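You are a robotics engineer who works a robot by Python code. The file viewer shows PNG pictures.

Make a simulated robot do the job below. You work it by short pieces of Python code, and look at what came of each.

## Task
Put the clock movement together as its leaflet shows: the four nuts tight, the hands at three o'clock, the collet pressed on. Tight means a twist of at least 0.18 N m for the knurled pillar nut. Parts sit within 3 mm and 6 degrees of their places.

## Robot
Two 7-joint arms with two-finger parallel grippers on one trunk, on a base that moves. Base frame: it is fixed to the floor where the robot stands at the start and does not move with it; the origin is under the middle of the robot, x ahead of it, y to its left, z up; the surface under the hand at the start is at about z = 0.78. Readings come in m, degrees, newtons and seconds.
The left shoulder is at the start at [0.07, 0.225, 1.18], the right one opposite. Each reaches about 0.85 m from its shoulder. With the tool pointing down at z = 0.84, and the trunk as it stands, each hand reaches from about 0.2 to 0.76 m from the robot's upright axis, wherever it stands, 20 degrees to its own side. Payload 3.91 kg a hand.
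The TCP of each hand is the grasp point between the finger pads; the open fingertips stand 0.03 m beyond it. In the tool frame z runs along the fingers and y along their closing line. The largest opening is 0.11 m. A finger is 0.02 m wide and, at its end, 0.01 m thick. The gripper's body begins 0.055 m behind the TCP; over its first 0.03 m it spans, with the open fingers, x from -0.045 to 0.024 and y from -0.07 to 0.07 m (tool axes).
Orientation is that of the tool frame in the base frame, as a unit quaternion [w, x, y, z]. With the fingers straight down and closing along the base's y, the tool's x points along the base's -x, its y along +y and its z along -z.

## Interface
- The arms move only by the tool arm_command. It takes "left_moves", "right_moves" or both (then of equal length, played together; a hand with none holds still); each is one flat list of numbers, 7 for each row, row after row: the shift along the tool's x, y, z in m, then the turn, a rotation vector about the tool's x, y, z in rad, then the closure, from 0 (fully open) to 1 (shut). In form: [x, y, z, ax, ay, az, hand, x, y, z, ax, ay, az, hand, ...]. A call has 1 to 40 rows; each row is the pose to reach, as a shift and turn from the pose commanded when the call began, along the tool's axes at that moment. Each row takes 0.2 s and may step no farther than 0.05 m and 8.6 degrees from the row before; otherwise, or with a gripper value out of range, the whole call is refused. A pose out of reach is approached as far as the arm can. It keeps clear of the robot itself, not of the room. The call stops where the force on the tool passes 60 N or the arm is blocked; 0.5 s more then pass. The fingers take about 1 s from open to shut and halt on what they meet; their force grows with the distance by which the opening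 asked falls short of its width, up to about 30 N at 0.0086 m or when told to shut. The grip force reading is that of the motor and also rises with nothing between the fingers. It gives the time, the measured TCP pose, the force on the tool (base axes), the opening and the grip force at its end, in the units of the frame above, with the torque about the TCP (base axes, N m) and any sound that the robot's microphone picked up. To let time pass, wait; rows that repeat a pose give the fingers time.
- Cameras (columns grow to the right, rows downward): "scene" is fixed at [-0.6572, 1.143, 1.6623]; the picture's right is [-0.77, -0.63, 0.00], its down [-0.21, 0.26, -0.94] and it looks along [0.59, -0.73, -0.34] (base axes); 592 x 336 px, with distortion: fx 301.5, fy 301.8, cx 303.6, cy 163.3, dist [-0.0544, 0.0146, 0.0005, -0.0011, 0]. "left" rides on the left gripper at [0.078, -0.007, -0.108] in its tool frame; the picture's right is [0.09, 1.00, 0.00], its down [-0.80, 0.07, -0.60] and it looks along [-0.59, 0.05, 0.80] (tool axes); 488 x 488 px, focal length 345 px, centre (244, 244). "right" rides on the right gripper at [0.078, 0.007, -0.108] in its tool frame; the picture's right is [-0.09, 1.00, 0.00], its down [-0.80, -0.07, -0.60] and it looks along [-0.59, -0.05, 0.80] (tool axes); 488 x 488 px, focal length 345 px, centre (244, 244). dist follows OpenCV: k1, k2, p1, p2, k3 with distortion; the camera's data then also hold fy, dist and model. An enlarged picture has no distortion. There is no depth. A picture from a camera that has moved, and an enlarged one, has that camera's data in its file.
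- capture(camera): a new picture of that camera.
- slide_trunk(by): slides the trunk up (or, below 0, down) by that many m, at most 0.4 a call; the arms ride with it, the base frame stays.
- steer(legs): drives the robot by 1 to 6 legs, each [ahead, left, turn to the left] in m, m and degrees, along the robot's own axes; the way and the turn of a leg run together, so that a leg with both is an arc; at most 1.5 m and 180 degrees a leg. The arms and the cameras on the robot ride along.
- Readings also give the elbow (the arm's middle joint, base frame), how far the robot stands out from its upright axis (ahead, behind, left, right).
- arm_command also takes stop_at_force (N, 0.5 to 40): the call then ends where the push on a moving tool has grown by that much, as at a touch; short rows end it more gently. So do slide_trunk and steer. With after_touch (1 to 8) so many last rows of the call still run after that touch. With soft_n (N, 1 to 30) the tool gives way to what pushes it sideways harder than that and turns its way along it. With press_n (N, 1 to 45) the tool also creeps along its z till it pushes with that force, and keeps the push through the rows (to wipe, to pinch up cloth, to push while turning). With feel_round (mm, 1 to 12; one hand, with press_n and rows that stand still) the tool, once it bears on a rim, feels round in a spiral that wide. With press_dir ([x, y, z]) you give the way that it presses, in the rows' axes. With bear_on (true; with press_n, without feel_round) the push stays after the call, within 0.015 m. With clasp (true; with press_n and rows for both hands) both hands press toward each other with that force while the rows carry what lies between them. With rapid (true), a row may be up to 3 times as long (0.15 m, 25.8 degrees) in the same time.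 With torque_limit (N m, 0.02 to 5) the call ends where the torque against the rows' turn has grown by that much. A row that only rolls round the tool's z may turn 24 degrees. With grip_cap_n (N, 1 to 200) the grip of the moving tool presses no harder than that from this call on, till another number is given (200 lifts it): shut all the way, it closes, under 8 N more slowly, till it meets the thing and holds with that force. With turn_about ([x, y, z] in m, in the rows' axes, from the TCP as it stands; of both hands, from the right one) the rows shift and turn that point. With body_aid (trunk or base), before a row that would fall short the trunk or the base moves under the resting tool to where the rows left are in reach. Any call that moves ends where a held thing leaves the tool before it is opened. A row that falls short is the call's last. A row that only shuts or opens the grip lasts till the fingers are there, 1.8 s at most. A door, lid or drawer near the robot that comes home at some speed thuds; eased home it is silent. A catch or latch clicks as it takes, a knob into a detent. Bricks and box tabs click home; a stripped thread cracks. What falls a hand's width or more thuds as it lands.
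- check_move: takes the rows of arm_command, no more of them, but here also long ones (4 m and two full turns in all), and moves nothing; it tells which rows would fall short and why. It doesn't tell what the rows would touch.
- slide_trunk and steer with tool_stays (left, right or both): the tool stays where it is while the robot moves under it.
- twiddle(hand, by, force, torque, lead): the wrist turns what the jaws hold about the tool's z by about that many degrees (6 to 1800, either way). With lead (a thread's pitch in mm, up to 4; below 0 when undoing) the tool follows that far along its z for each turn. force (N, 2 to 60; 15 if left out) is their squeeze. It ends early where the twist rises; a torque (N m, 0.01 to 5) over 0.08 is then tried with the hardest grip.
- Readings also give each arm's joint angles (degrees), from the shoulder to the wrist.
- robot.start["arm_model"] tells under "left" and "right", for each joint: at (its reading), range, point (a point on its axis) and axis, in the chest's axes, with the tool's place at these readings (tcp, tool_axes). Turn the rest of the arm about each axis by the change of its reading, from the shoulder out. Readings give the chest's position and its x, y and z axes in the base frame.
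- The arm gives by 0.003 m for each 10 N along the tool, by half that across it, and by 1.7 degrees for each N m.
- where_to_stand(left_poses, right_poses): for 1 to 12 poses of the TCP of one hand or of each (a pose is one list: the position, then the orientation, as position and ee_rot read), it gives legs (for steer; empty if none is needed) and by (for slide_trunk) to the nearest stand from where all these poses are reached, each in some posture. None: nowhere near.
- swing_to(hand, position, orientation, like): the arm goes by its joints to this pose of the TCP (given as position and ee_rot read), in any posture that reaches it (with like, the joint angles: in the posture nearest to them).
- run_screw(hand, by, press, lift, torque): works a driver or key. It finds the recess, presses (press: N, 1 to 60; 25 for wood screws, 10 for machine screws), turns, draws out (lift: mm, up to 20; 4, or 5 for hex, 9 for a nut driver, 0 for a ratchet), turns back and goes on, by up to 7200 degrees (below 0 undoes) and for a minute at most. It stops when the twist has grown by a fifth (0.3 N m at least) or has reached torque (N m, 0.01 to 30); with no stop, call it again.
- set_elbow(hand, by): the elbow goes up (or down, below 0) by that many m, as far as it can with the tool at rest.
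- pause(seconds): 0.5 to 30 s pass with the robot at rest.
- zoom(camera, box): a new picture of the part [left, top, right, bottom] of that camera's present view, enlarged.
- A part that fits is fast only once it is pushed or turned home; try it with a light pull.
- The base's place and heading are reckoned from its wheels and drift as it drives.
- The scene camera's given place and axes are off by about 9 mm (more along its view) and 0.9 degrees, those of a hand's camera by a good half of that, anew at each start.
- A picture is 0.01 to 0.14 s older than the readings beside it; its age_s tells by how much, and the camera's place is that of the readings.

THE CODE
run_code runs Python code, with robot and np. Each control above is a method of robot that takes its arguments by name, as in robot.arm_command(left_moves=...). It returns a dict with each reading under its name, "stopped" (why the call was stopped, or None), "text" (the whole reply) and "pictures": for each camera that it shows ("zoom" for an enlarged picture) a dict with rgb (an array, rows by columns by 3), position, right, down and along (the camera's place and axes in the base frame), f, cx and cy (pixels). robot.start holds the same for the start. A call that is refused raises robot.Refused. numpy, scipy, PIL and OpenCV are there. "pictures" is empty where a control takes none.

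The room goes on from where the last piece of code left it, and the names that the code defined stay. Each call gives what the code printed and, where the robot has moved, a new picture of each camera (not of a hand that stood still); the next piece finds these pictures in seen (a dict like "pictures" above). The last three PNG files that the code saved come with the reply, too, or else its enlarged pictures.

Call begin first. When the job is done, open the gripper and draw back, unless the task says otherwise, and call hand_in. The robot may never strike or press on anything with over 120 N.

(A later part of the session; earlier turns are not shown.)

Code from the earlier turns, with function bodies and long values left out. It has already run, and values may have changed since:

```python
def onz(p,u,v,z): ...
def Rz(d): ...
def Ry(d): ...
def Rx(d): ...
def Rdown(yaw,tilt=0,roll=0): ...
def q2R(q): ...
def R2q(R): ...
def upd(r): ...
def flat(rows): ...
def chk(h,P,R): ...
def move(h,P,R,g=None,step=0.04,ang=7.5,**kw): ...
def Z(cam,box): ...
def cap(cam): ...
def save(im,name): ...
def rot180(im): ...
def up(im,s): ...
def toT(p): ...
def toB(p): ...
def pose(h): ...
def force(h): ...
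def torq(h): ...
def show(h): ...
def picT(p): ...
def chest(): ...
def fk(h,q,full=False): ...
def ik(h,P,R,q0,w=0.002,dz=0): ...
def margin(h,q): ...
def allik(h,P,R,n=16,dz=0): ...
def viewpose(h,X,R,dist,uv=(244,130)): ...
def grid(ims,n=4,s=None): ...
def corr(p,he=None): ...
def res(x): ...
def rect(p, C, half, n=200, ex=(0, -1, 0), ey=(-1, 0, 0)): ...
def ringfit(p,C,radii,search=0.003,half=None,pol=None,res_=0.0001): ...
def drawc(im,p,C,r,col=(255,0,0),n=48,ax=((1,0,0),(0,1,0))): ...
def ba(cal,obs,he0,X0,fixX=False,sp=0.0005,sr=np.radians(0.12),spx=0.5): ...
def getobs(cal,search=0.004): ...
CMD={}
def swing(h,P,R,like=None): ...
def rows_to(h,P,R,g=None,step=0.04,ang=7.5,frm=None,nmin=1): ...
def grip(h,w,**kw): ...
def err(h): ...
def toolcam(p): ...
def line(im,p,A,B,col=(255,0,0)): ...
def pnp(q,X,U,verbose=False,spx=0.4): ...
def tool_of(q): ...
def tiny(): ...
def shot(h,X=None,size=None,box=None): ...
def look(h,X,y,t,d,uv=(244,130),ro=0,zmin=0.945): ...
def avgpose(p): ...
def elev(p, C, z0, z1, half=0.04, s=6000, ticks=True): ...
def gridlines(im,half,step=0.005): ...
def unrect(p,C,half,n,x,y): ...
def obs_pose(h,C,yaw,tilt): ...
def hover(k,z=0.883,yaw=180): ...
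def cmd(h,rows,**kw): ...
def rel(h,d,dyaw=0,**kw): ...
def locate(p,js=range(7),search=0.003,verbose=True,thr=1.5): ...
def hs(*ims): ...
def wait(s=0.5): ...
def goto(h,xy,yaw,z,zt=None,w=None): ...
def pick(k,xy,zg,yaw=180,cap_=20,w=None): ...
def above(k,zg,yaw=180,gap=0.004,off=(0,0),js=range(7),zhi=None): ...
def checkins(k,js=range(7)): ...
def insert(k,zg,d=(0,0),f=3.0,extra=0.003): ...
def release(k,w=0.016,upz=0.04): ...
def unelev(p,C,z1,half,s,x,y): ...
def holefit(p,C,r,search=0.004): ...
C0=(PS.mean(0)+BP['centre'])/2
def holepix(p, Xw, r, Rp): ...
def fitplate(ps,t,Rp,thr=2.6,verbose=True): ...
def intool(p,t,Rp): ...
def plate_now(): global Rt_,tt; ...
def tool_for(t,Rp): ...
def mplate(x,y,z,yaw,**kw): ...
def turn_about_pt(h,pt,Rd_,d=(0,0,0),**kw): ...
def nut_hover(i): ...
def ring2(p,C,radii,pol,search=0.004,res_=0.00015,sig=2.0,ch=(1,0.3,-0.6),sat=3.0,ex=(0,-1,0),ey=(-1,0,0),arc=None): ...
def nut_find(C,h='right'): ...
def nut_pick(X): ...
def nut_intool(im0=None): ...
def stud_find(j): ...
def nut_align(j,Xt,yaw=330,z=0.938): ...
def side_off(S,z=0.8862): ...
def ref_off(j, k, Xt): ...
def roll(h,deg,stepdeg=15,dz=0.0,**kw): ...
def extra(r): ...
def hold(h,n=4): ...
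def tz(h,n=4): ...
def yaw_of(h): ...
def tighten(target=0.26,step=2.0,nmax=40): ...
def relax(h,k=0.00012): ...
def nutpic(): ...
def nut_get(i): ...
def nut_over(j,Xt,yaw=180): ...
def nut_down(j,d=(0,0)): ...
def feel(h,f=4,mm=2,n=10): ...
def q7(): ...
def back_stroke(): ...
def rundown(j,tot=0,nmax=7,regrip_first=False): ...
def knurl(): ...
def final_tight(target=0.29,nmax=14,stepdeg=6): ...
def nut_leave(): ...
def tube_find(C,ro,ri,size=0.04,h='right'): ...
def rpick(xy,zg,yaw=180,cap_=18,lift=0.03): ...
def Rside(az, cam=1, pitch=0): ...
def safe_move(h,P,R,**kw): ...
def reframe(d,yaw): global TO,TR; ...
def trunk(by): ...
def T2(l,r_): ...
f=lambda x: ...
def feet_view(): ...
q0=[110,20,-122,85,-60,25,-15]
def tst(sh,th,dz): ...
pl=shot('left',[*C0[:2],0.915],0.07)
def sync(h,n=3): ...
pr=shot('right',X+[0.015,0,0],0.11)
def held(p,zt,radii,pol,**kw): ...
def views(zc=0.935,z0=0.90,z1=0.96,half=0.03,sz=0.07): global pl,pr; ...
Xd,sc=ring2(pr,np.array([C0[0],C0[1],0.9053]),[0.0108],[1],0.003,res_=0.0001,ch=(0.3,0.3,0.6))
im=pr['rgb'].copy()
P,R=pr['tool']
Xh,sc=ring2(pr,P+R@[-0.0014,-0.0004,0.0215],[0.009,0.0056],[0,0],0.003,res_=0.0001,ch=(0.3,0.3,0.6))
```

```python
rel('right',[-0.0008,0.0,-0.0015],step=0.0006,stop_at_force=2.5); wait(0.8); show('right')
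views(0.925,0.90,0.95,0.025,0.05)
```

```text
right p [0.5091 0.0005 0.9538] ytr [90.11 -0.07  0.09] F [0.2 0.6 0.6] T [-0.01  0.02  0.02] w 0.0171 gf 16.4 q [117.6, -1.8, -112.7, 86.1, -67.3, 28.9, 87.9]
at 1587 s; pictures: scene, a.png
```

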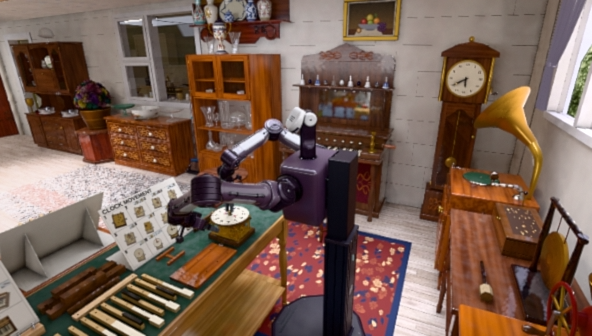

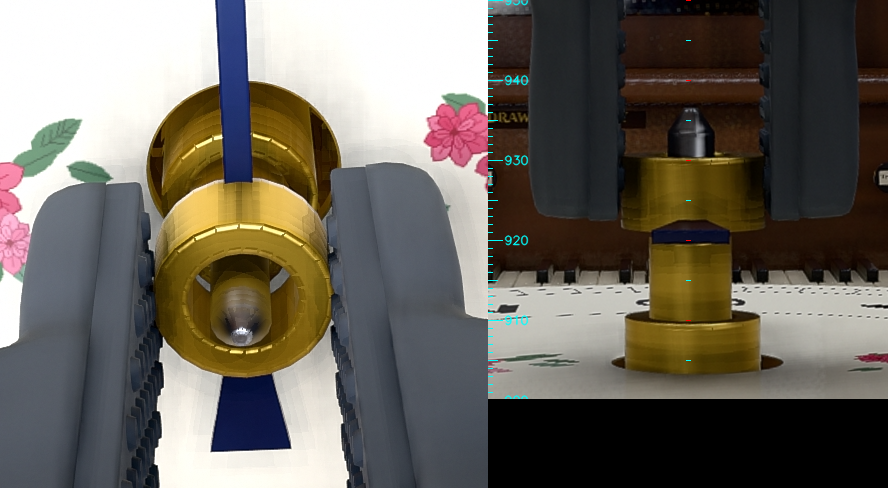

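```python
r=rel('right',[0.0001,0.0,-0.0125],step=0.0005,stop_at_force=3); wait(0.8); show('right')
views(0.92,0.90,0.95,0.025,0.05)
```

```text
STOPPED: stopped in row 5 (right hand): the force on the tool changed by as much as was asked; the commanded pose now lies on the row's line, as far along as the tool go
right p [0.5097 0.0011 0.9525] ytr [90.11 -0.09 -0.07] F [-0.5  0.5 -0.1] T [-0.03  0.03 -0.03] w 0.0171 gf 16.6 q [117.5, -1.8, -112.6, 86.3, -67.3, 28.6, 88.0]
at 1590 s; pictures: scene, a.png
```

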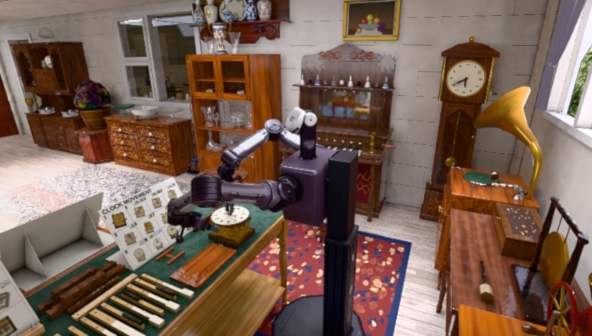

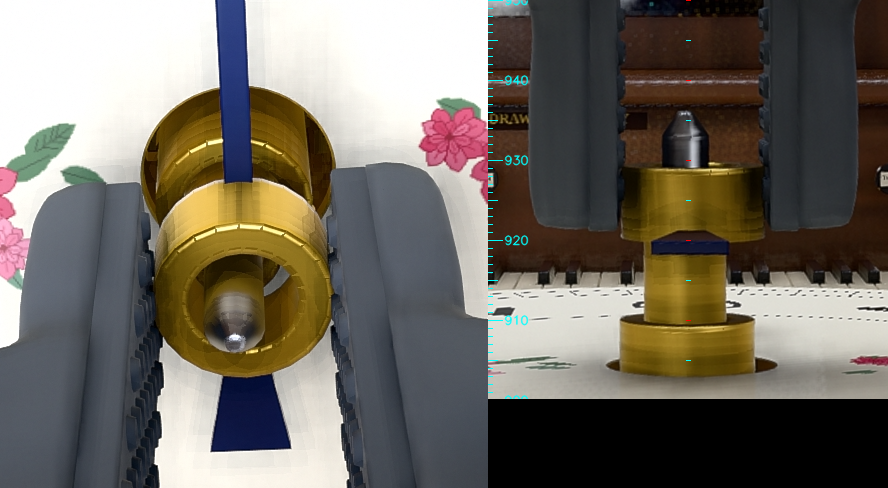

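```python
rel('right',[0.0007,0.0,0.0002],step=0.0004); wait(0.8); show('right')
views(0.92,0.90,0.95,0.025,0.05)
def hubcheck(ro=0.009,ri=0.0056,zt=0.0215,dz=None):
    im=pr['rgb'].copy(); P,R=pr['tool']
    Xh,sc=ring2(pr,P+R@[-0.0014,-0.0004,zt],[ro,ri],[0,0],0.003,res_=0.0001,ch=(0.3,0.3,0.6)); print('hub',Xh,sc,R.T@(Xh-P))
    drawc(im,pr,Xh,ro);drawc(im,pr,Xh,ri)
    drawc(im,pr,Xh+[0,0,dz],0.001,(0,255,0)); drawc(im,pr,Xh+[0,0,dz-0.0035],0.003,(0,255,0)); drawc(im,pr,Xh+[0,0,dz-0.026],0.0085,(0,255,255))
    save(up(im,2),'b.png')
hubcheck(dz=0.0066)
```

```text
right p [ 0.5101 -0.0005  0.952 ] ytr [90.11 -0.09 -0.07] F [ 0.3  0.3 -0.5] T [-0.   -0.01 -0.03] w 0.0171 gf 16.7 q [117.5, -1.8, -112.7, 86.0, -67.4, 28.8, 87.8]
hub [0.5108 0.002  0.9301] 2.5360575713012445 [-0.0017 -0.0002  0.0215]
at 1591 s; pictures: scene, a.png, b.png
```

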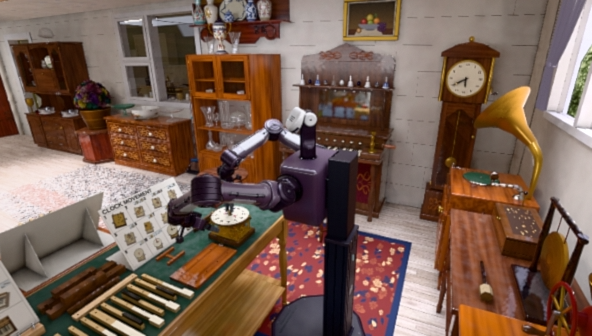

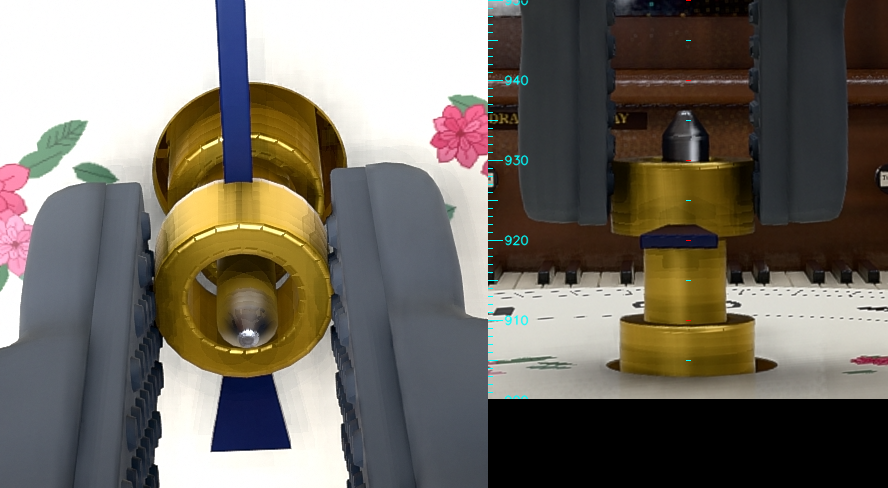

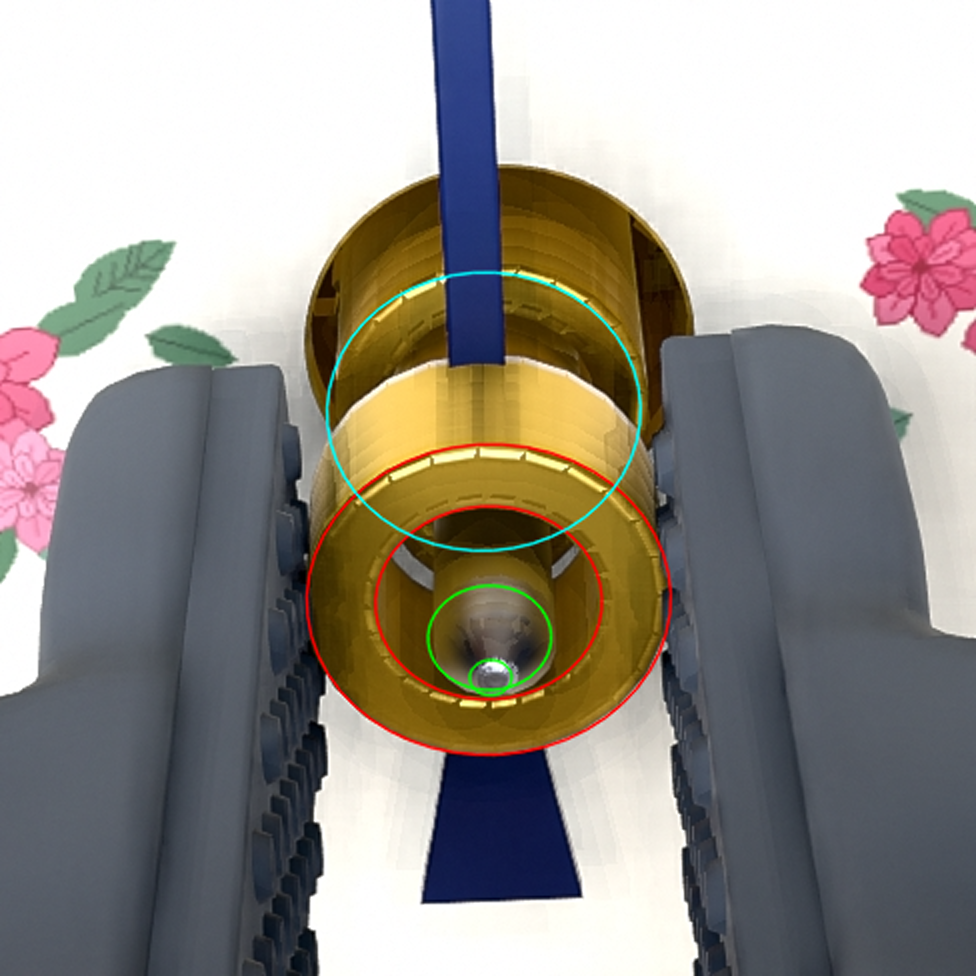

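```python
r=rel('right',[0.0,0.0,-0.0115],step=0.0005,stop_at_force=3); wait(0.8); show('right')
views(0.92,0.90,0.95,0.025,0.05)
```

```text
right p [0.5105 0.0002 0.9409] ytr [90.11 -0.07  0.09] F [-0.3  0.2  0.9] T [-0.03  0.02 -0.02] w 0.0171 gf 16.4 q [116.2, -1.9, -113.2, 86.1, -66.8, 27.6, 88.0]
at 1597 s; pictures: scene, right, a.png
```

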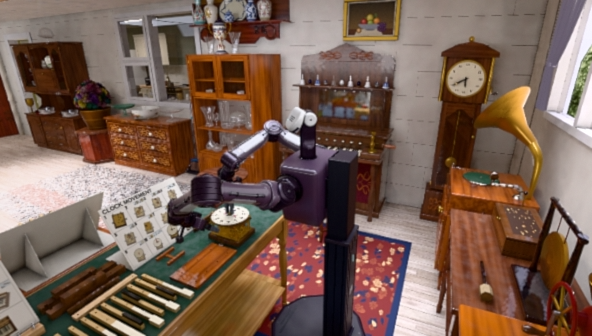

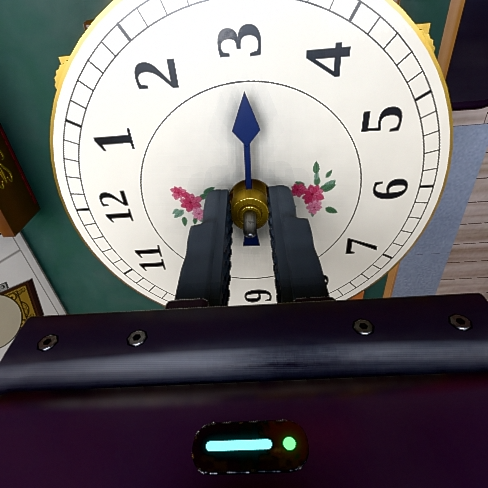

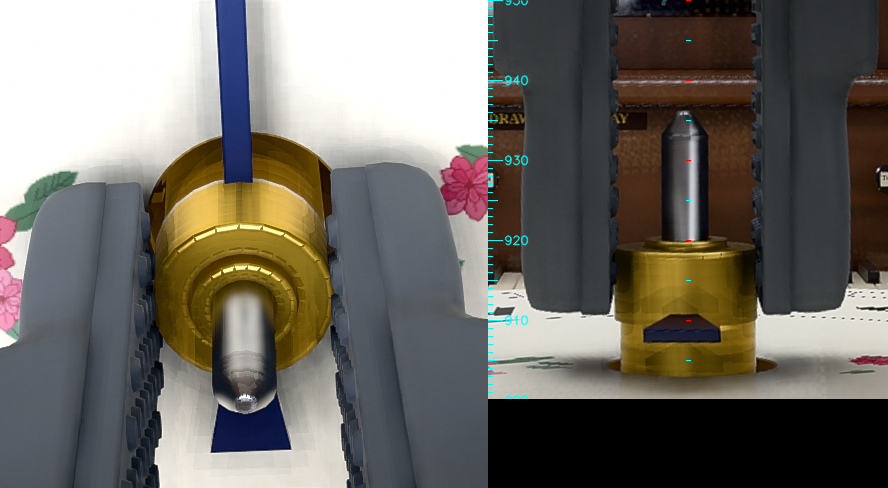

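```python
r=rel('right',[0.0,0.0,-0.002],step=0.0003,stop_at_force=4); wait(0.6); show('right')
pr=shot('right')
pz=shot('right',[C0[0],C0[1]-0.04,0.905],0.14)
a=gridlines(rect(pz,[C0[0],C0[1]-0.04,0.9115],0.06,600),0.06,0.005); b=gridlines(rect(pz,[C0[0],C0[1]-0.04,0.905],0.06,600),0.06,0.005)
save(hs(a,b),'a.png')
```

```text
STOPPED: stopped in row 4 (right hand): the force on the tool changed by as much as was asked; the commanded pose now lies on the row's line, as far along as the tool go
right p [0.5092 0.0003 0.9422] ytr [90.11 -0.07  0.09] F [ 0.8  0.3 -1.1] T [ 0.01 -0.    0.02] w 0.0171 gf 16.5 q [116.3, -2.0, -113.1, 86.0, -66.9, 27.6, 88.0]
at 1599 s; pictures: scene, a.png
```

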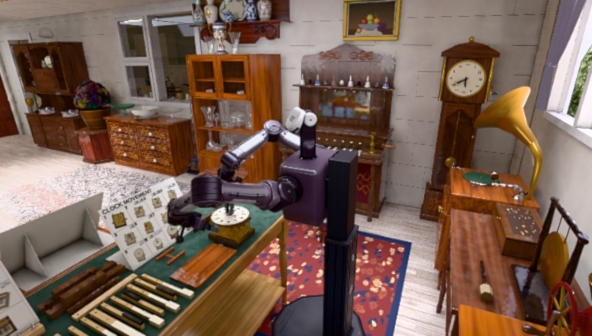

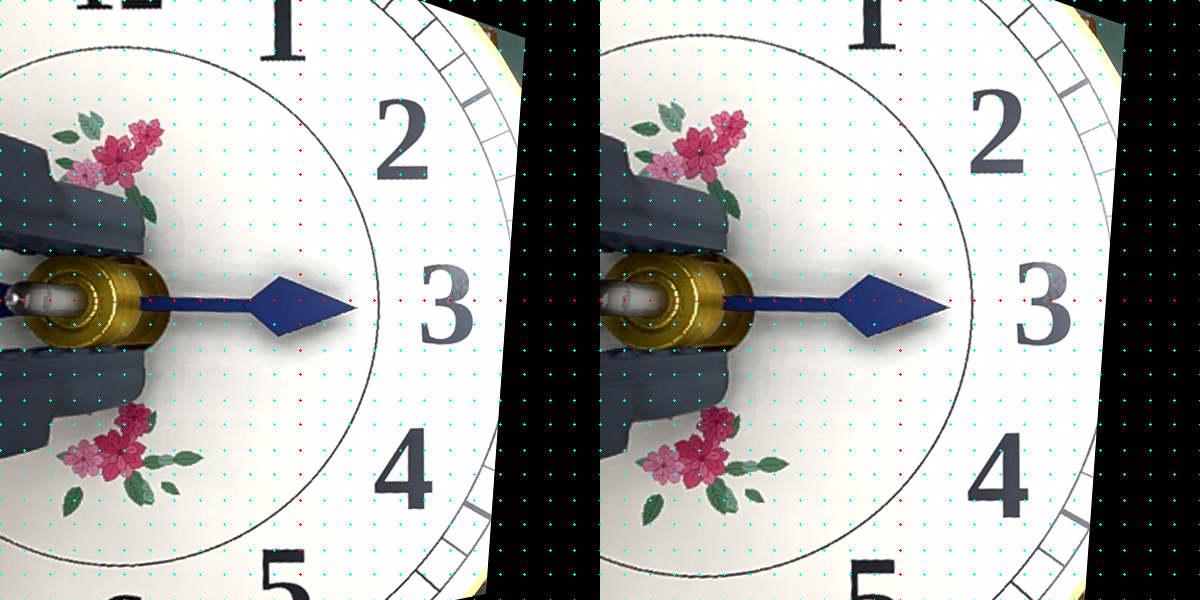

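```python
P,R=CMD['right']; turn_about_pt('right',P+R@[-0.001,-0.0003,0.03],Rz(1.0)); wait(0.6); show('right')
grip('right',0.032); wait(0.5); show('right')
rel('right',[0,0,0.012],step=0.003); rel('right',[0,0,0.05],step=0.015); wait(0.8); show('right')
pz=shot('right',[C0[0],C0[1],0.905],0.22); pl=shot('left',[C0[0],C0[1],0.92],0.075)
a=gridlines(rect(pz,[C0[0],C0[1],0.9115],0.1,700),0.1,0.01)
save(hs(a,elev(pl,[C0[0],C0[1],0.92],0.90,0.95,0.025,8000)),'a.png')
```

```text
right p [0.5091 0.0008 0.9419] ytr [91.17 -0.16  0.02] F [-1.1 -0.4  0.4] T [0.   0.01 0.01] w 0.0171 gf 17.0 q [116.3, -2.1, -113.2, 85.9, -66.7, 27.7, 87.1]
right p [0.5095 0.0002 0.9408] ytr [91.17 -0.16  0.02] F [-0.4  0.4 -0.6] T [0.02 0.   0.05] w 0.0321 gf 0.0 q [116.3, -2.1, -113.3, 85.9, -66.7, 27.8, 87.0]
right p [0.5093 0.0015 1.0045] ytr [91.17 -0.16  0.02] F [ 0.5 -0.7 -0.4] T [-0.03 -0.04 -0.02] w 0.0321 gf 0.0 q [123.1, -1.4, -110.4, 84.9, -70.9, 34.6, 84.9]
at 1604 s; pictures: scene, right, a.png
```

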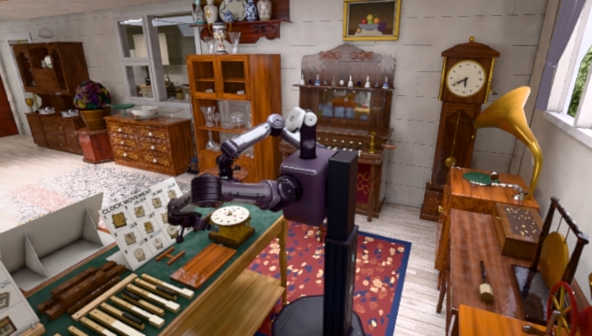

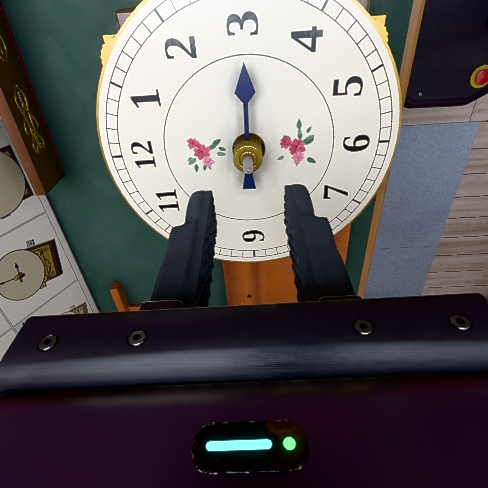

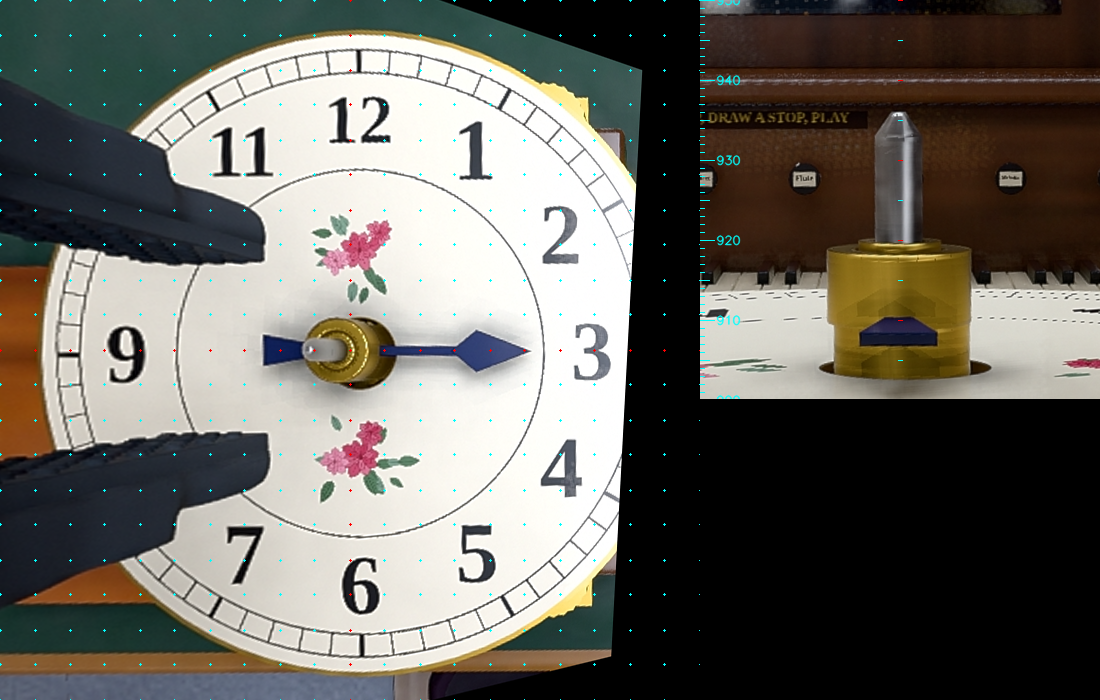

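```python
safe_move('left',[0.555,0.177,1.03],Rdown(270,48),step=0.02)
safe_move('right',[0.575,-0.13,1.0],Rdown(180),step=0.02,ang=6); wait(0.8); show('right'); show('left')
P,R=pose('right')
pl=shot('left',P+[0,0,0.06],0.3); 
e=elev(pl,P,P[2]-0.04,P[2]+0.17,0.13,3000)
pz=shot('right',[0.58,-0.11,0.79],0.22)
a=gridlines(rect(pz,[0.59,-0.11,0.782],0.09,720),0.09,0.01)
save(e,'a.png'); save(hs(a,pz['rgb']),'b.png')
```

```text
right p [ 0.5742 -0.1305  1.0017] ytr [179.82   0.01   0.11] F [-0.6  0.5  1. ] T [ 0.   -0.03  0.04] w 0.0321 gf 0.0 q [131.1, 10.2, -130.6, 89.2, -57.8, 40.7, -13.7]
left p [0.5551 0.1789 1.031 ] ytr [-89.88  47.72  -0.02] F [0.1 0.4 1. ] T [-0.01 -0.03 -0.01] w 0.1097 gf 0.1 q [-31.0, 125.0, 18.2, 99.9, -19.2, 59.5, 65.4]
at 1611 s; pictures: scene, right, left, a.png, b.png
```

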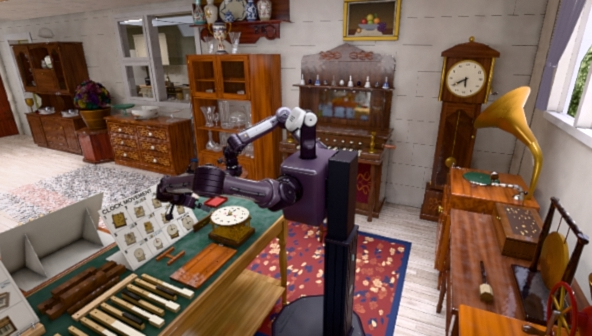

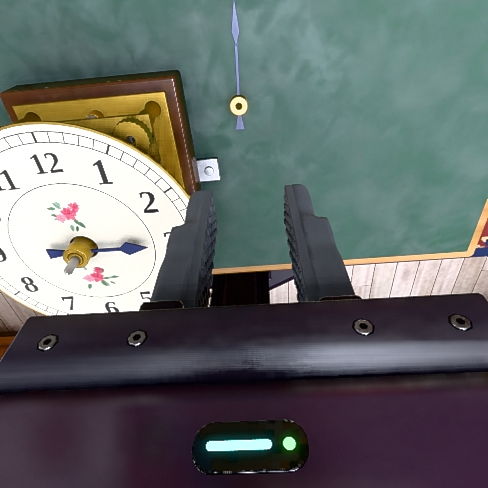

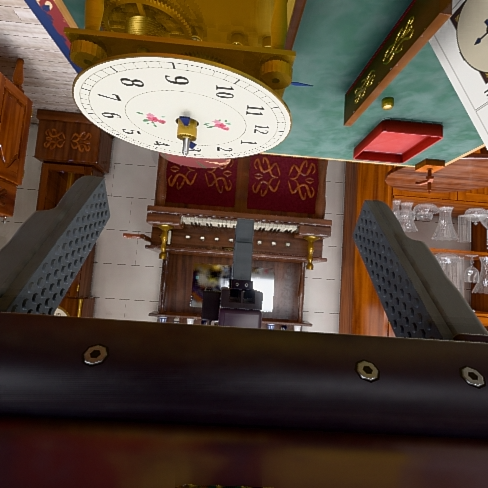

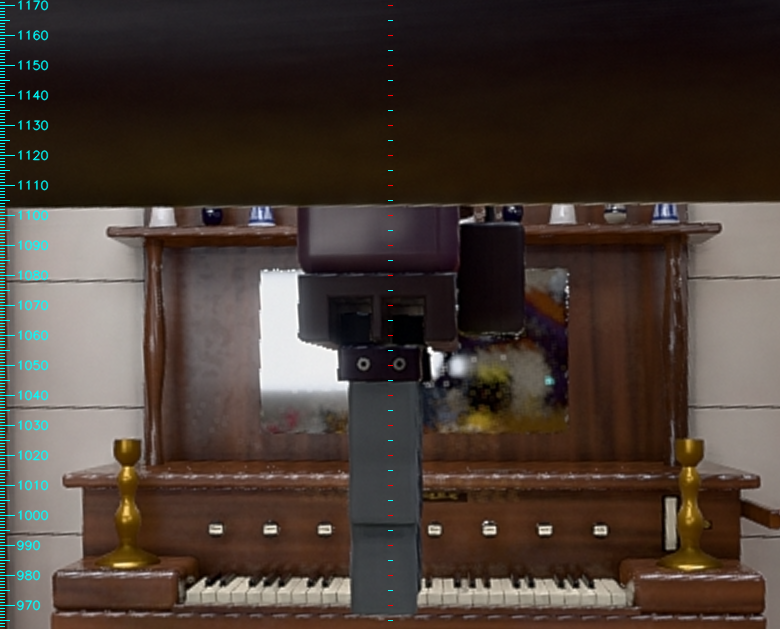

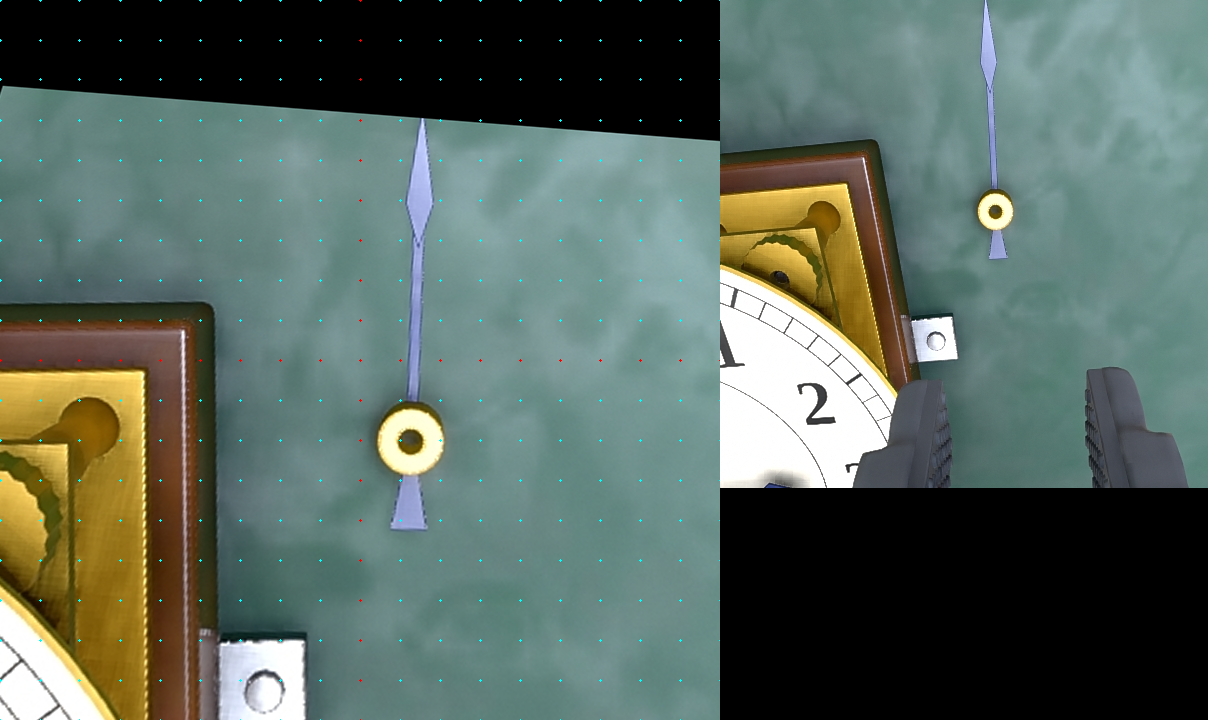

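```python
MH,sc=ring2(pz,[0.5712,-0.1226,0.788],[0.008,0.0033],[-1,1],0.004,res_=0.0001,ch=(0.6,0.4,-0.3)); print(MH,sc)
def boxpts(x,y,z,s=0.004):
    g=[np.linspace(a,b,max(2,int((b-a)/s)+1)) for a,b in (x,y,z)]
    return np.stack(np.meshgrid(*g,indexing='ij'),-1).reshape(-1,3)
GB=np.vstack([boxpts((-0.047,0.026),(-0.072,0.072),(-0.105,-0.053)),boxpts((-0.05,0.05),(-0.072,0.072),(-0.2,-0.105),0.008),boxpts((-0.012,0.012),(-0.04,0.04),(-0.055,0.03)),boxpts((0.03,0.1),(-0.03,0.03),(-0.135,-0.085))])
def dbox(X,lo,hi): return np.linalg.norm(np.maximum(np.maximum(np.array(lo)-X,X-np.array(hi)),0),axis=1).min()
def clear(P,R):
    X=P+GB@R.T
    r=np.hypot(X[:,0]-C0[0],X[:,1]-C0[1]); dd=np.hypot(np.maximum(r-0.095,0),np.maximum(np.abs(X[:,2]-0.9035)-0.003,0)).min()
    return np.round(np.array([dd,dbox(X,(0.43,-0.06,0.78),(0.59,0.062,0.895)),dbox(X,(0.415,-0.076,0.78),(0.606,0.078,0.81))])*1000)
for yaw in (90,105,116,130,150):
    for t in (0,8,14,20):
        R=Rdown(yaw,t); P=np.array([MH[0],MH[1],0.784])-R@[0,0,0.03]
        q,e,a=ik('right',P,R,np.array(q0)+[0,0,0,0,0,0,180-yaw])
        print(yaw,t,clear(P,R),round(e*1000,1),round(margin('right',q)))
```

```text
[ 0.5711 -0.1229  0.788 ] 2.9608139546020698
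90 0 [ 0. 16. 35.] 0.0 20
90 8 [ 0. 28. 35.] 0.0 23
90 14 [10. 37. 35.] 0.0 25
90 20 [21. 47. 36.] 0.0 27
105 0 [ 0.  9. 25.] 0.0 20
105 8 [10. 21. 25.] 0.0 22
105 14 [21. 30. 25.] 0.0 24
105 20 [32. 40. 26.] 0.0 26
116 0 [ 0.  1. 19.] 0.0 20
116 8 [13. 13. 19.] 0.0 22
116 14 [24. 23. 19.] 0.0 23
116 20 [34. 32. 19.] 0.0 25
130 0 [ 0.  0. 12.] 0.0 20
130 8 [ 9.  2. 12.] 0.0 21
130 14 [20. 11. 12.] 0.0 22
130 20 [30. 20. 13.] 0.0 23
150 0 [0. 0. 6.] 0.0 20
150 8 [0. 0. 6.] 0.0 20
150 14 [2. 0. 6.] 0.0 21
150 20 [12.  0.  7.] 0.0 21
at 1611 s; pictures: none, as the robot has not moved
```

```python
Rm=Rdown(104,12); Fp=np.array([MH[0],MH[1],0.7828])+0.0012*np.array([Rm[0,0],Rm[1,0],0])
Pg=Fp-Rm@[0,0,0.03]
for d in (0,0.025,0.05,0.1,0.15): print(d,clear(Pg-Rm[:,2]*d,Rm))
grip('right',0.03)
safe_move('right',Pg-Rm[:,2]*0.17,Rm,step=0.02,ang=6); wait(0.5); sync('right',1)
r=safe_move('right',Pg-Rm[:,2]*0.025,Rm,step=0.005,stop_at_force=3); wait(0.8); show('right')
pr=shot('right',MH+[0.01,0,0],0.1)
X2,sc=ring2(pr,MH,[0.008,0.0033],[-1,1],0.004,res_=0.0001,ch=(0.6,0.4,-0.3)); print(X2,sc)
im=pr['rgb'].copy(); drawc(im,pr,X2,0.008); drawc(im,pr,X2,0.0033); drawc(im,pr,X2-[0,0,0.008],0.008,(0,255,255))
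save(hs(gridlines(rect(pr,[X2[0]+0.015,X2[1],0.7815],0.05,600),0.05,0.005),im),'a.png')
```

```text
0 [18. 29. 27.]
0.025 [19. 34. 32.]
0.05 [29. 48. 44.]
0.1 [54. 67. 87.]
0.15 [ 66.  86. 135.]
right sync [ 0.5816 -0.1651  0.9792] [0. 0. 0.]
right p [ 0.5735 -0.1357  0.8373] ytr [103.83  11.89  -0.04] F [-1.1  0.3  0.2] T [-0.03  0.02  0.02] w 0.0302 gf 0.2 q [101.3, 22.3, -119.7, 85.5, -55.0, 19.9, 52.0]
[ 0.5721 -0.1204  0.788 ] 1.6522889534306264
at 1623 s; pictures: scene, right, a.png
```

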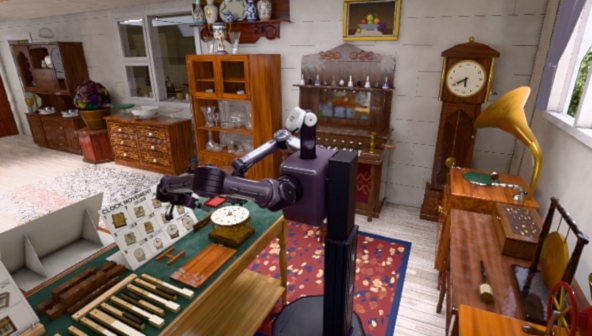

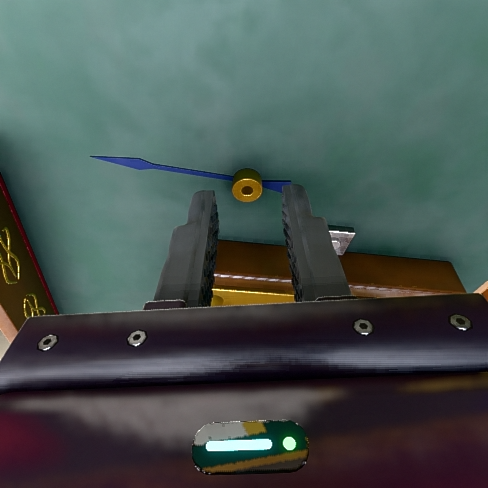

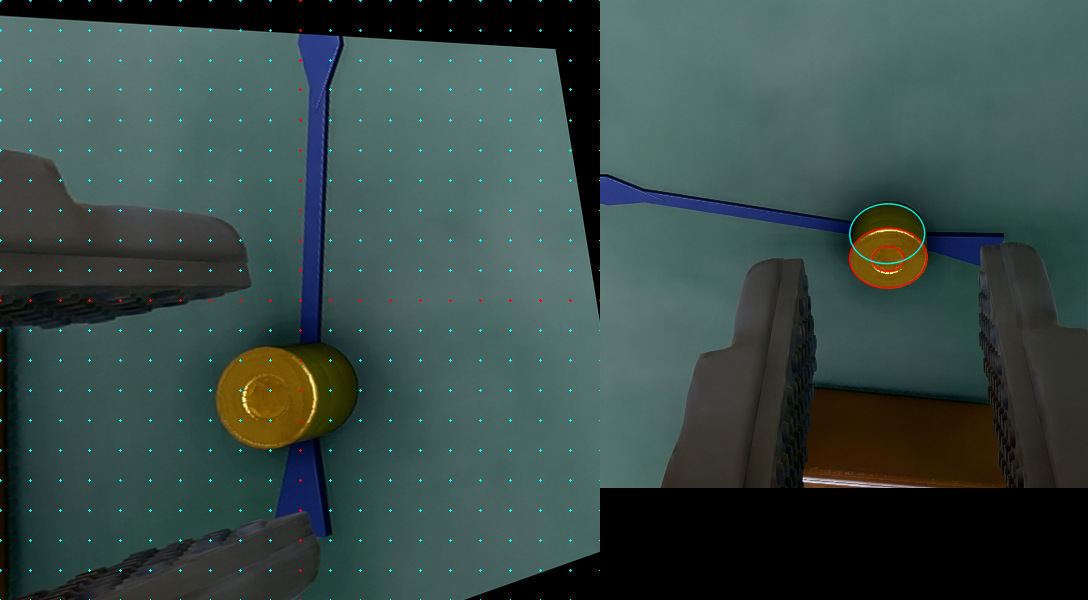

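```python
grip('right',0.024)
Fp=np.array([0.5718,-0.1224,0.7838]); Pg=Fp-Rm@[0,0,0.03]
r=move('right',Pg-Rm[:,2]*0.005,Rm,step=0.003,stop_at_force=2.5); wait(0.6); show('right')
P,R=pose('right'); p0=shot('right',P+R@[0,0,0.03],0.06)
r=move('right',Pg,Rm,step=0.0005,stop_at_force=2); wait(0.6); show('right')
P,R=pose('right'); p1=shot('right',P+R@[0,0,0.03],0.06); print(P+R@[0,0,0.03])
save(hs(p0['rgb'],p1['rgb']),'a.png')
```

```text
right p [ 0.5738 -0.1293  0.8184] ytr [103.71  11.67   0.11] F [ 0.  -0.2  0.1] T [ 0.    0.01 -0.01] w 0.024 gf 0.2 q [99.8, 20.3, -121.2, 83.8, -52.8, 19.6, 52.6]
right p [ 0.5743 -0.1301  0.814 ] ytr [103.71  11.67   0.11] F [-0.4 -1.1  0.4] T [-0.    0.02  0.  ] w 0.024 gf 0.0 q [99.2, 20.0, -121.3, 83.4, -52.4, 19.2, 52.5]
[ 0.5728 -0.1242  0.7846]
at 1630 s; pictures: scene, right, a.png
```

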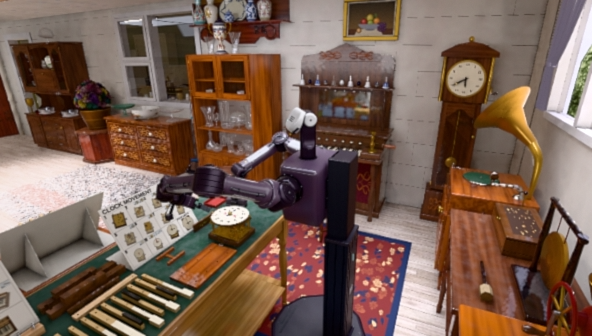

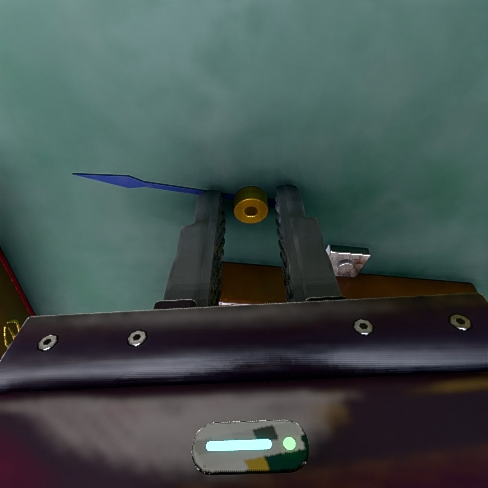

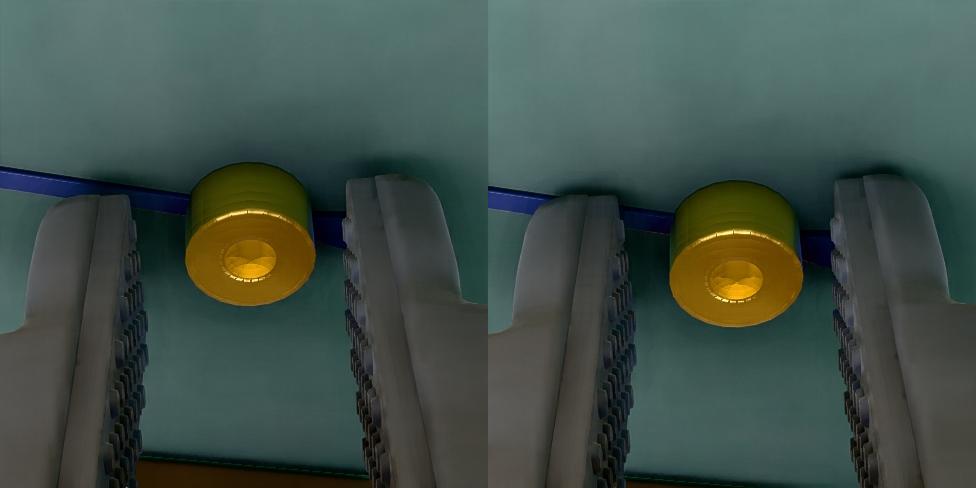

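```python
r=rel('right',[0,0.0004,-0.003],step=0.0003,stop_at_force=1.8); wait(0.5); show('right')
P,R=pose('right'); print(P+R@[0,0,0.03], CMD['right'][0]+R@[0,0,0.03])
rel('right',[0,0,0.0005],step=0.0005); wait(0.5)
P,R=pose('right'); p0=shot('right',P+R@[0,0,0.03],0.06)
grip('right',0.0,grip_cap_n=18); wait(0.6); show('right')
P,R=pose('right'); p1=shot('right',P+R@[0,0,0.03],0.06); print(P+R@[0,0,0.03])
save(hs(p0['rgb'],p1['rgb']),'a.png')
```

```text
STOPPED: stopped in row 10 (right hand): the force on the tool changed by as much as was asked; the commanded pose now lies on the row's line, as far along as the tool g
right p [ 0.5747 -0.129   0.8133] ytr [103.71  11.67   0.11] F [-0.6  0.4  0.9] T [-0.02 -0.03 -0.01] w 0.024 gf 0.1 q [99.0, 19.9, -121.3, 83.1, -52.4, 19.2, 52.4]
[ 0.5732 -0.1231  0.7839] [ 0.5718 -0.1225  0.783 ]
right p [ 0.5734 -0.1302  0.8131] ytr [104.13  11.77   0.13] F [0.2 0.3 2. ] T [0.03 0.   0.  ] w 0.0142 gf 16.7 q [99.1, 19.9, -121.3, 83.1, -52.6, 19.4, 52.0]
[ 0.5719 -0.1243  0.7837]
at 1636 s; pictures: scene, right, a.png
```

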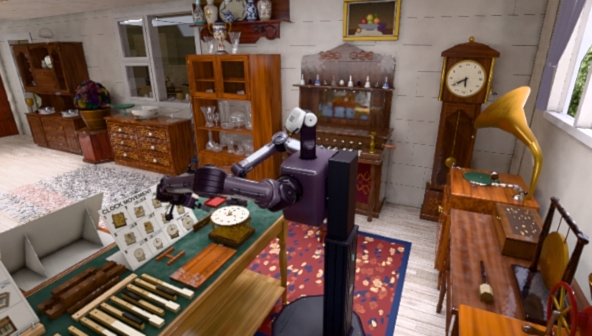

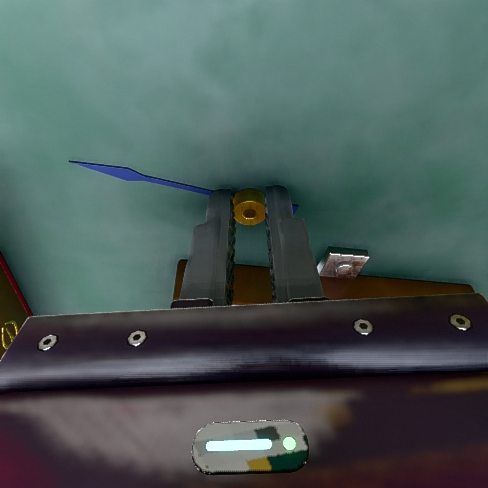

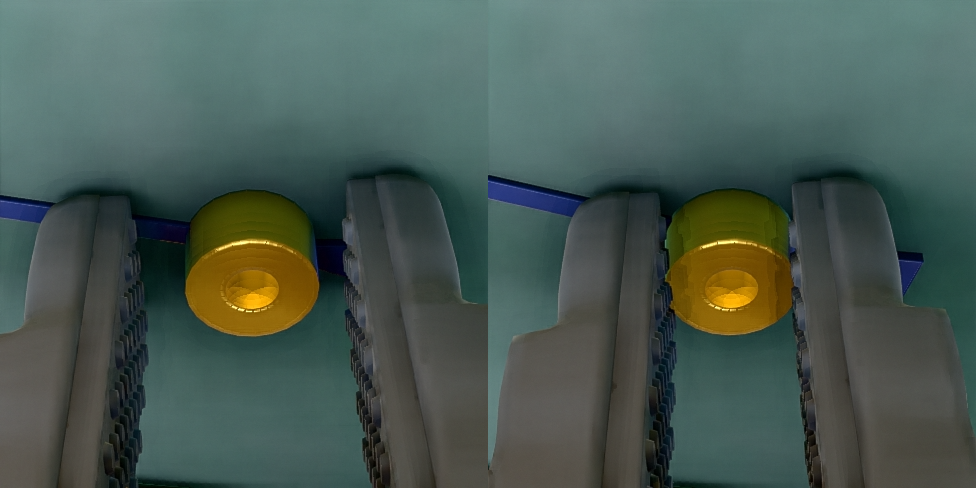

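```python
P,R=CMD['right']
r=move('right',P-R[:,2]*0.02,R,step=0.003,stop_at_force=4); wait(0.6); show('right')
P2,R2=pose('right'); p0=shot('right',P2+R2@[0,0,0.03],0.06); p1=shot('right')
save(hs(p0['rgb'],p1['rgb']),'a.png')
```

```text
right p [ 0.5741 -0.133   0.8326] ytr [104.13  11.77   0.13] F [ 0.5  0.6 -0.8] T [ 0.01 -0.02 -0.02] w 0.0142 gf 16.0 q [101.2, 21.2, -120.3, 84.7, -54.4, 20.4, 52.1]
at 1638 s; pictures: scene, right, a.png
```

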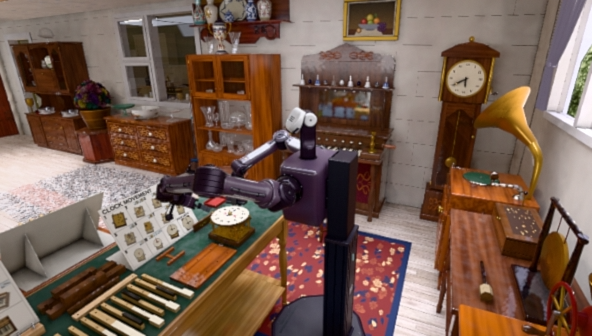

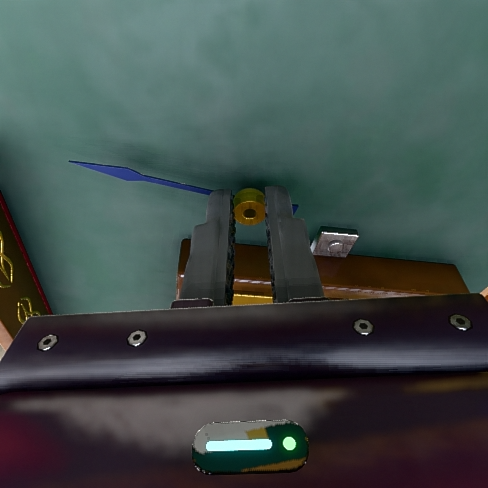

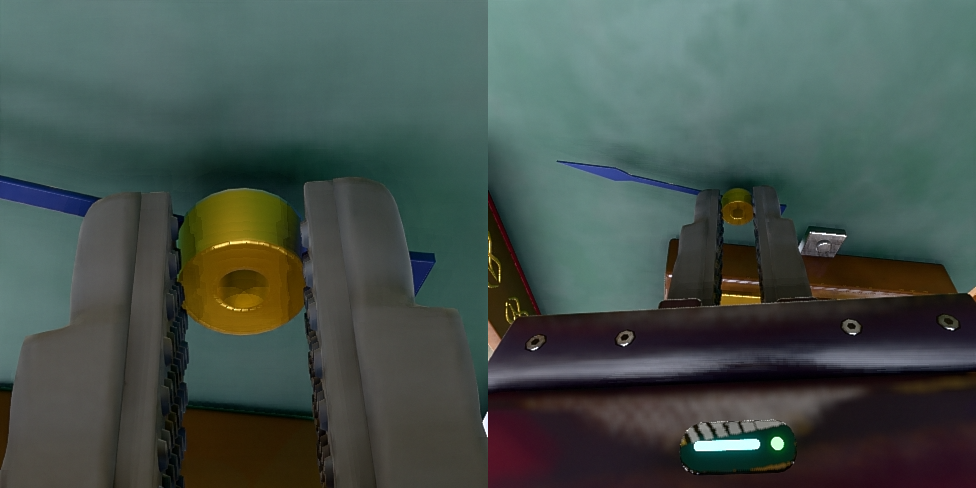

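```python
P,R=p1['tool']; zb=(P+R@[0,0,0.03])[2]-0.0037
Xh,sc=ring2(p0,np.array([*(P+R@[0,0,0.03])[:2],zb+0.008])+[0,0.002,0],[0.008,0.0033],[0,0],0.004,res_=0.0001,ch=(0.6,0.4,-0.3)); tip=onz(p1,69,161.5,zb+0.0012)
print(Xh,sc,tip,np.linalg.norm((tip-Xh)[:2])); hd=np.degrees(np.arctan2(*(tip-Xh)[[1,0]])); print('heading',hd)
HUBt=R.T@(Xh-[0,0,0.008]-P); print('hub bottom in tool',HUBt)
P,R=CMD['right']
safe_move('right',P-R[:,2]*0.16,R,step=0.012); wait(0.5); sync('right',1); show('right')
safe_move('left',[0.517,0.177,0.945],Rdown(270,48),step=0.02)
Rp=Rz(0.2-hd)@Rm
safe_move('right',np.array([C0[0],C0[1],0.962])-Rp@HUBt,Rp,step=0.012); wait(0.5); sync('right',1)
safe_move('right',np.array([C0[0],C0[1],0.941])-Rp@HUBt,Rp,step=0.003,stop_at_force=3); wait(0.8); show('right')
views(0.93,0.90,0.96,0.03,0.06)
pl2=shot('left',[C0[0]+0.03,C0[1],0.93],0.16); save(elev(pl2,[C0[0]+0.03,C0[1],0.93],0.90,0.97,0.07,6000),'b.png')
```

```text
[ 0.5726 -0.1234  0.807 ] 2.3589951139265546 [ 0.655  -0.1357  0.8002] 0.08333748757067133
heading -8.461403044403893
hub bottom in tool [-0.0025 -0.0005  0.0343]
right sync [ 0.5812 -0.165   0.9889] [0. 0. 0.]
right p [ 0.5812 -0.165   0.9889] ytr [104.12  11.71   0.23] F [ 0.4 -0.4 -0.2] T [-0.01  0.01  0.05] w 0.0142 gf 16.4 q [118.1, 27.0, -115.5, 87.7, -68.7, 33.8, 48.3]
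right sync [ 0.5161 -0.0068  0.9945] [0. 0. 0.]
right p [ 0.5109 -0.0077  0.975 ] ytr [112.88  12.27  -0.26] F [ 0.4 -0.2 -0.2] T [-0.01 -0.01  0.01] w 0.0142 gf 16.4 q [114.3, 9.7, -106.8, 89.9, -64.7, 30.1, 61.9]
at 1651 s; pictures: scene, right, left, a.png, b.png
```

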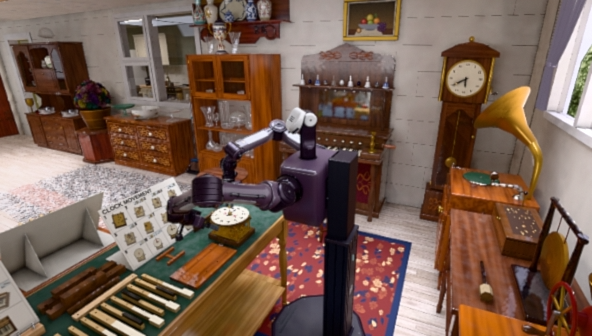

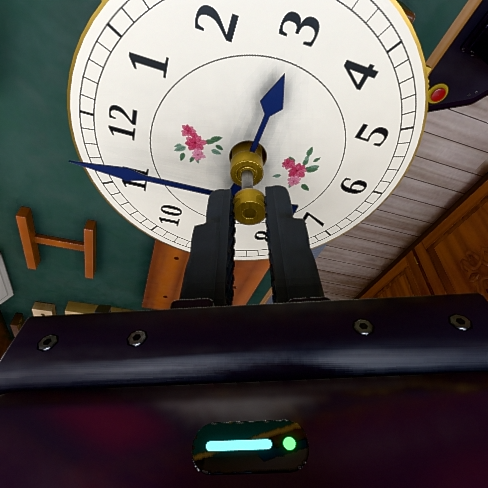

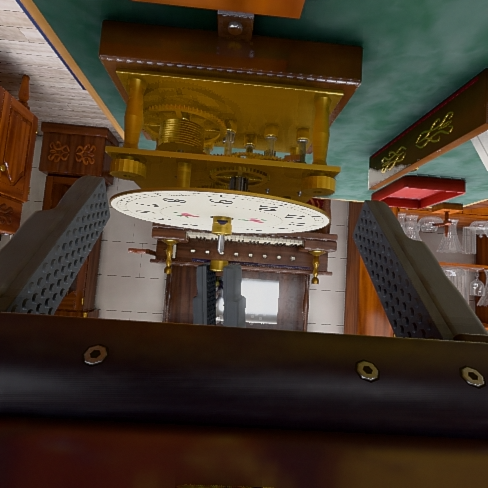

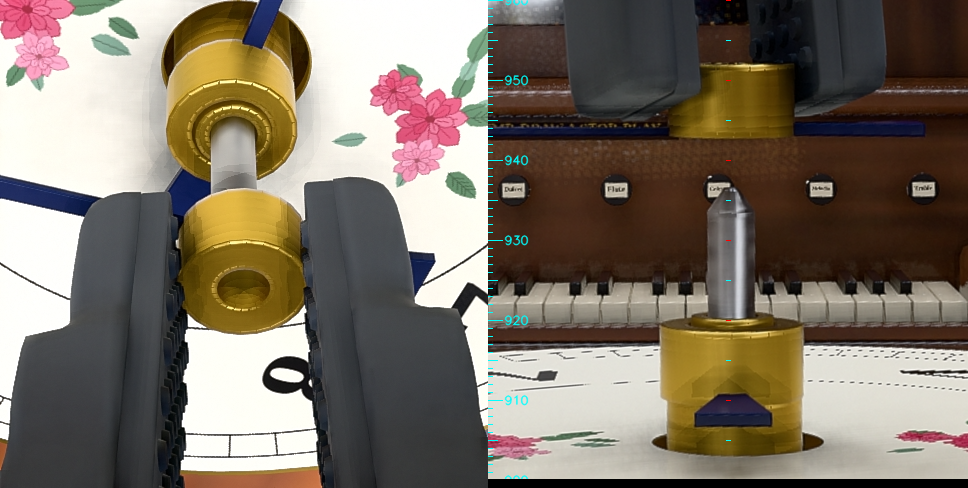

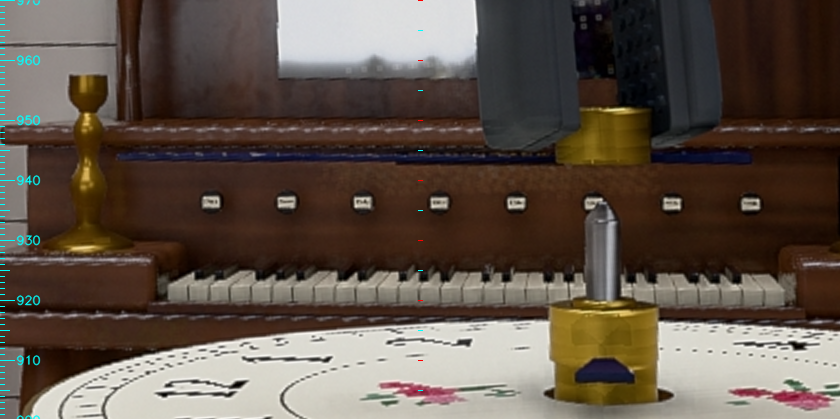

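```python
def two(zt,ro=0.008,ri=0.0033,zr=0.9192,rr=[0.009]):
    im=pr['rgb'].copy()
    Xh,sc=ring2(pr,np.array([C0[0],C0[1],zt]),[ro,ri] if ri else [ro],[0,0],0.004,res_=0.0001,ch=(0.5,0.4,-0.2)); 
    Xd,sc2=ring2(pr,np.array([C0[0],C0[1],zr]),rr,[0]*len(rr),0.003,res_=0.0001,ch=(0.4,0.3,0.3)); print('held',Xh,round(sc,2),'ref',Xd,round(sc2,2),'diff mm',((Xh-Xd)[:2]*1000).round(2))
    drawc(im,pr,Xh,ro)
    if ri: drawc(im,pr,Xh,ri)
    for r_ in rr: drawc(im,pr,Xd,r_,(0,255,255))
    save(up(im,2),'b.png'); return Xh,Xd
Xh,Xd=two(0.952,rr=[0.009,0.0056])
```

```text
held [ 0.5095 -0.0003  0.952 ] 2.53 ref [0.5095 0.0019 0.9192] 2.41 diff mm [ 0.  -2.2]
at 1651 s; pictures: b.png
```

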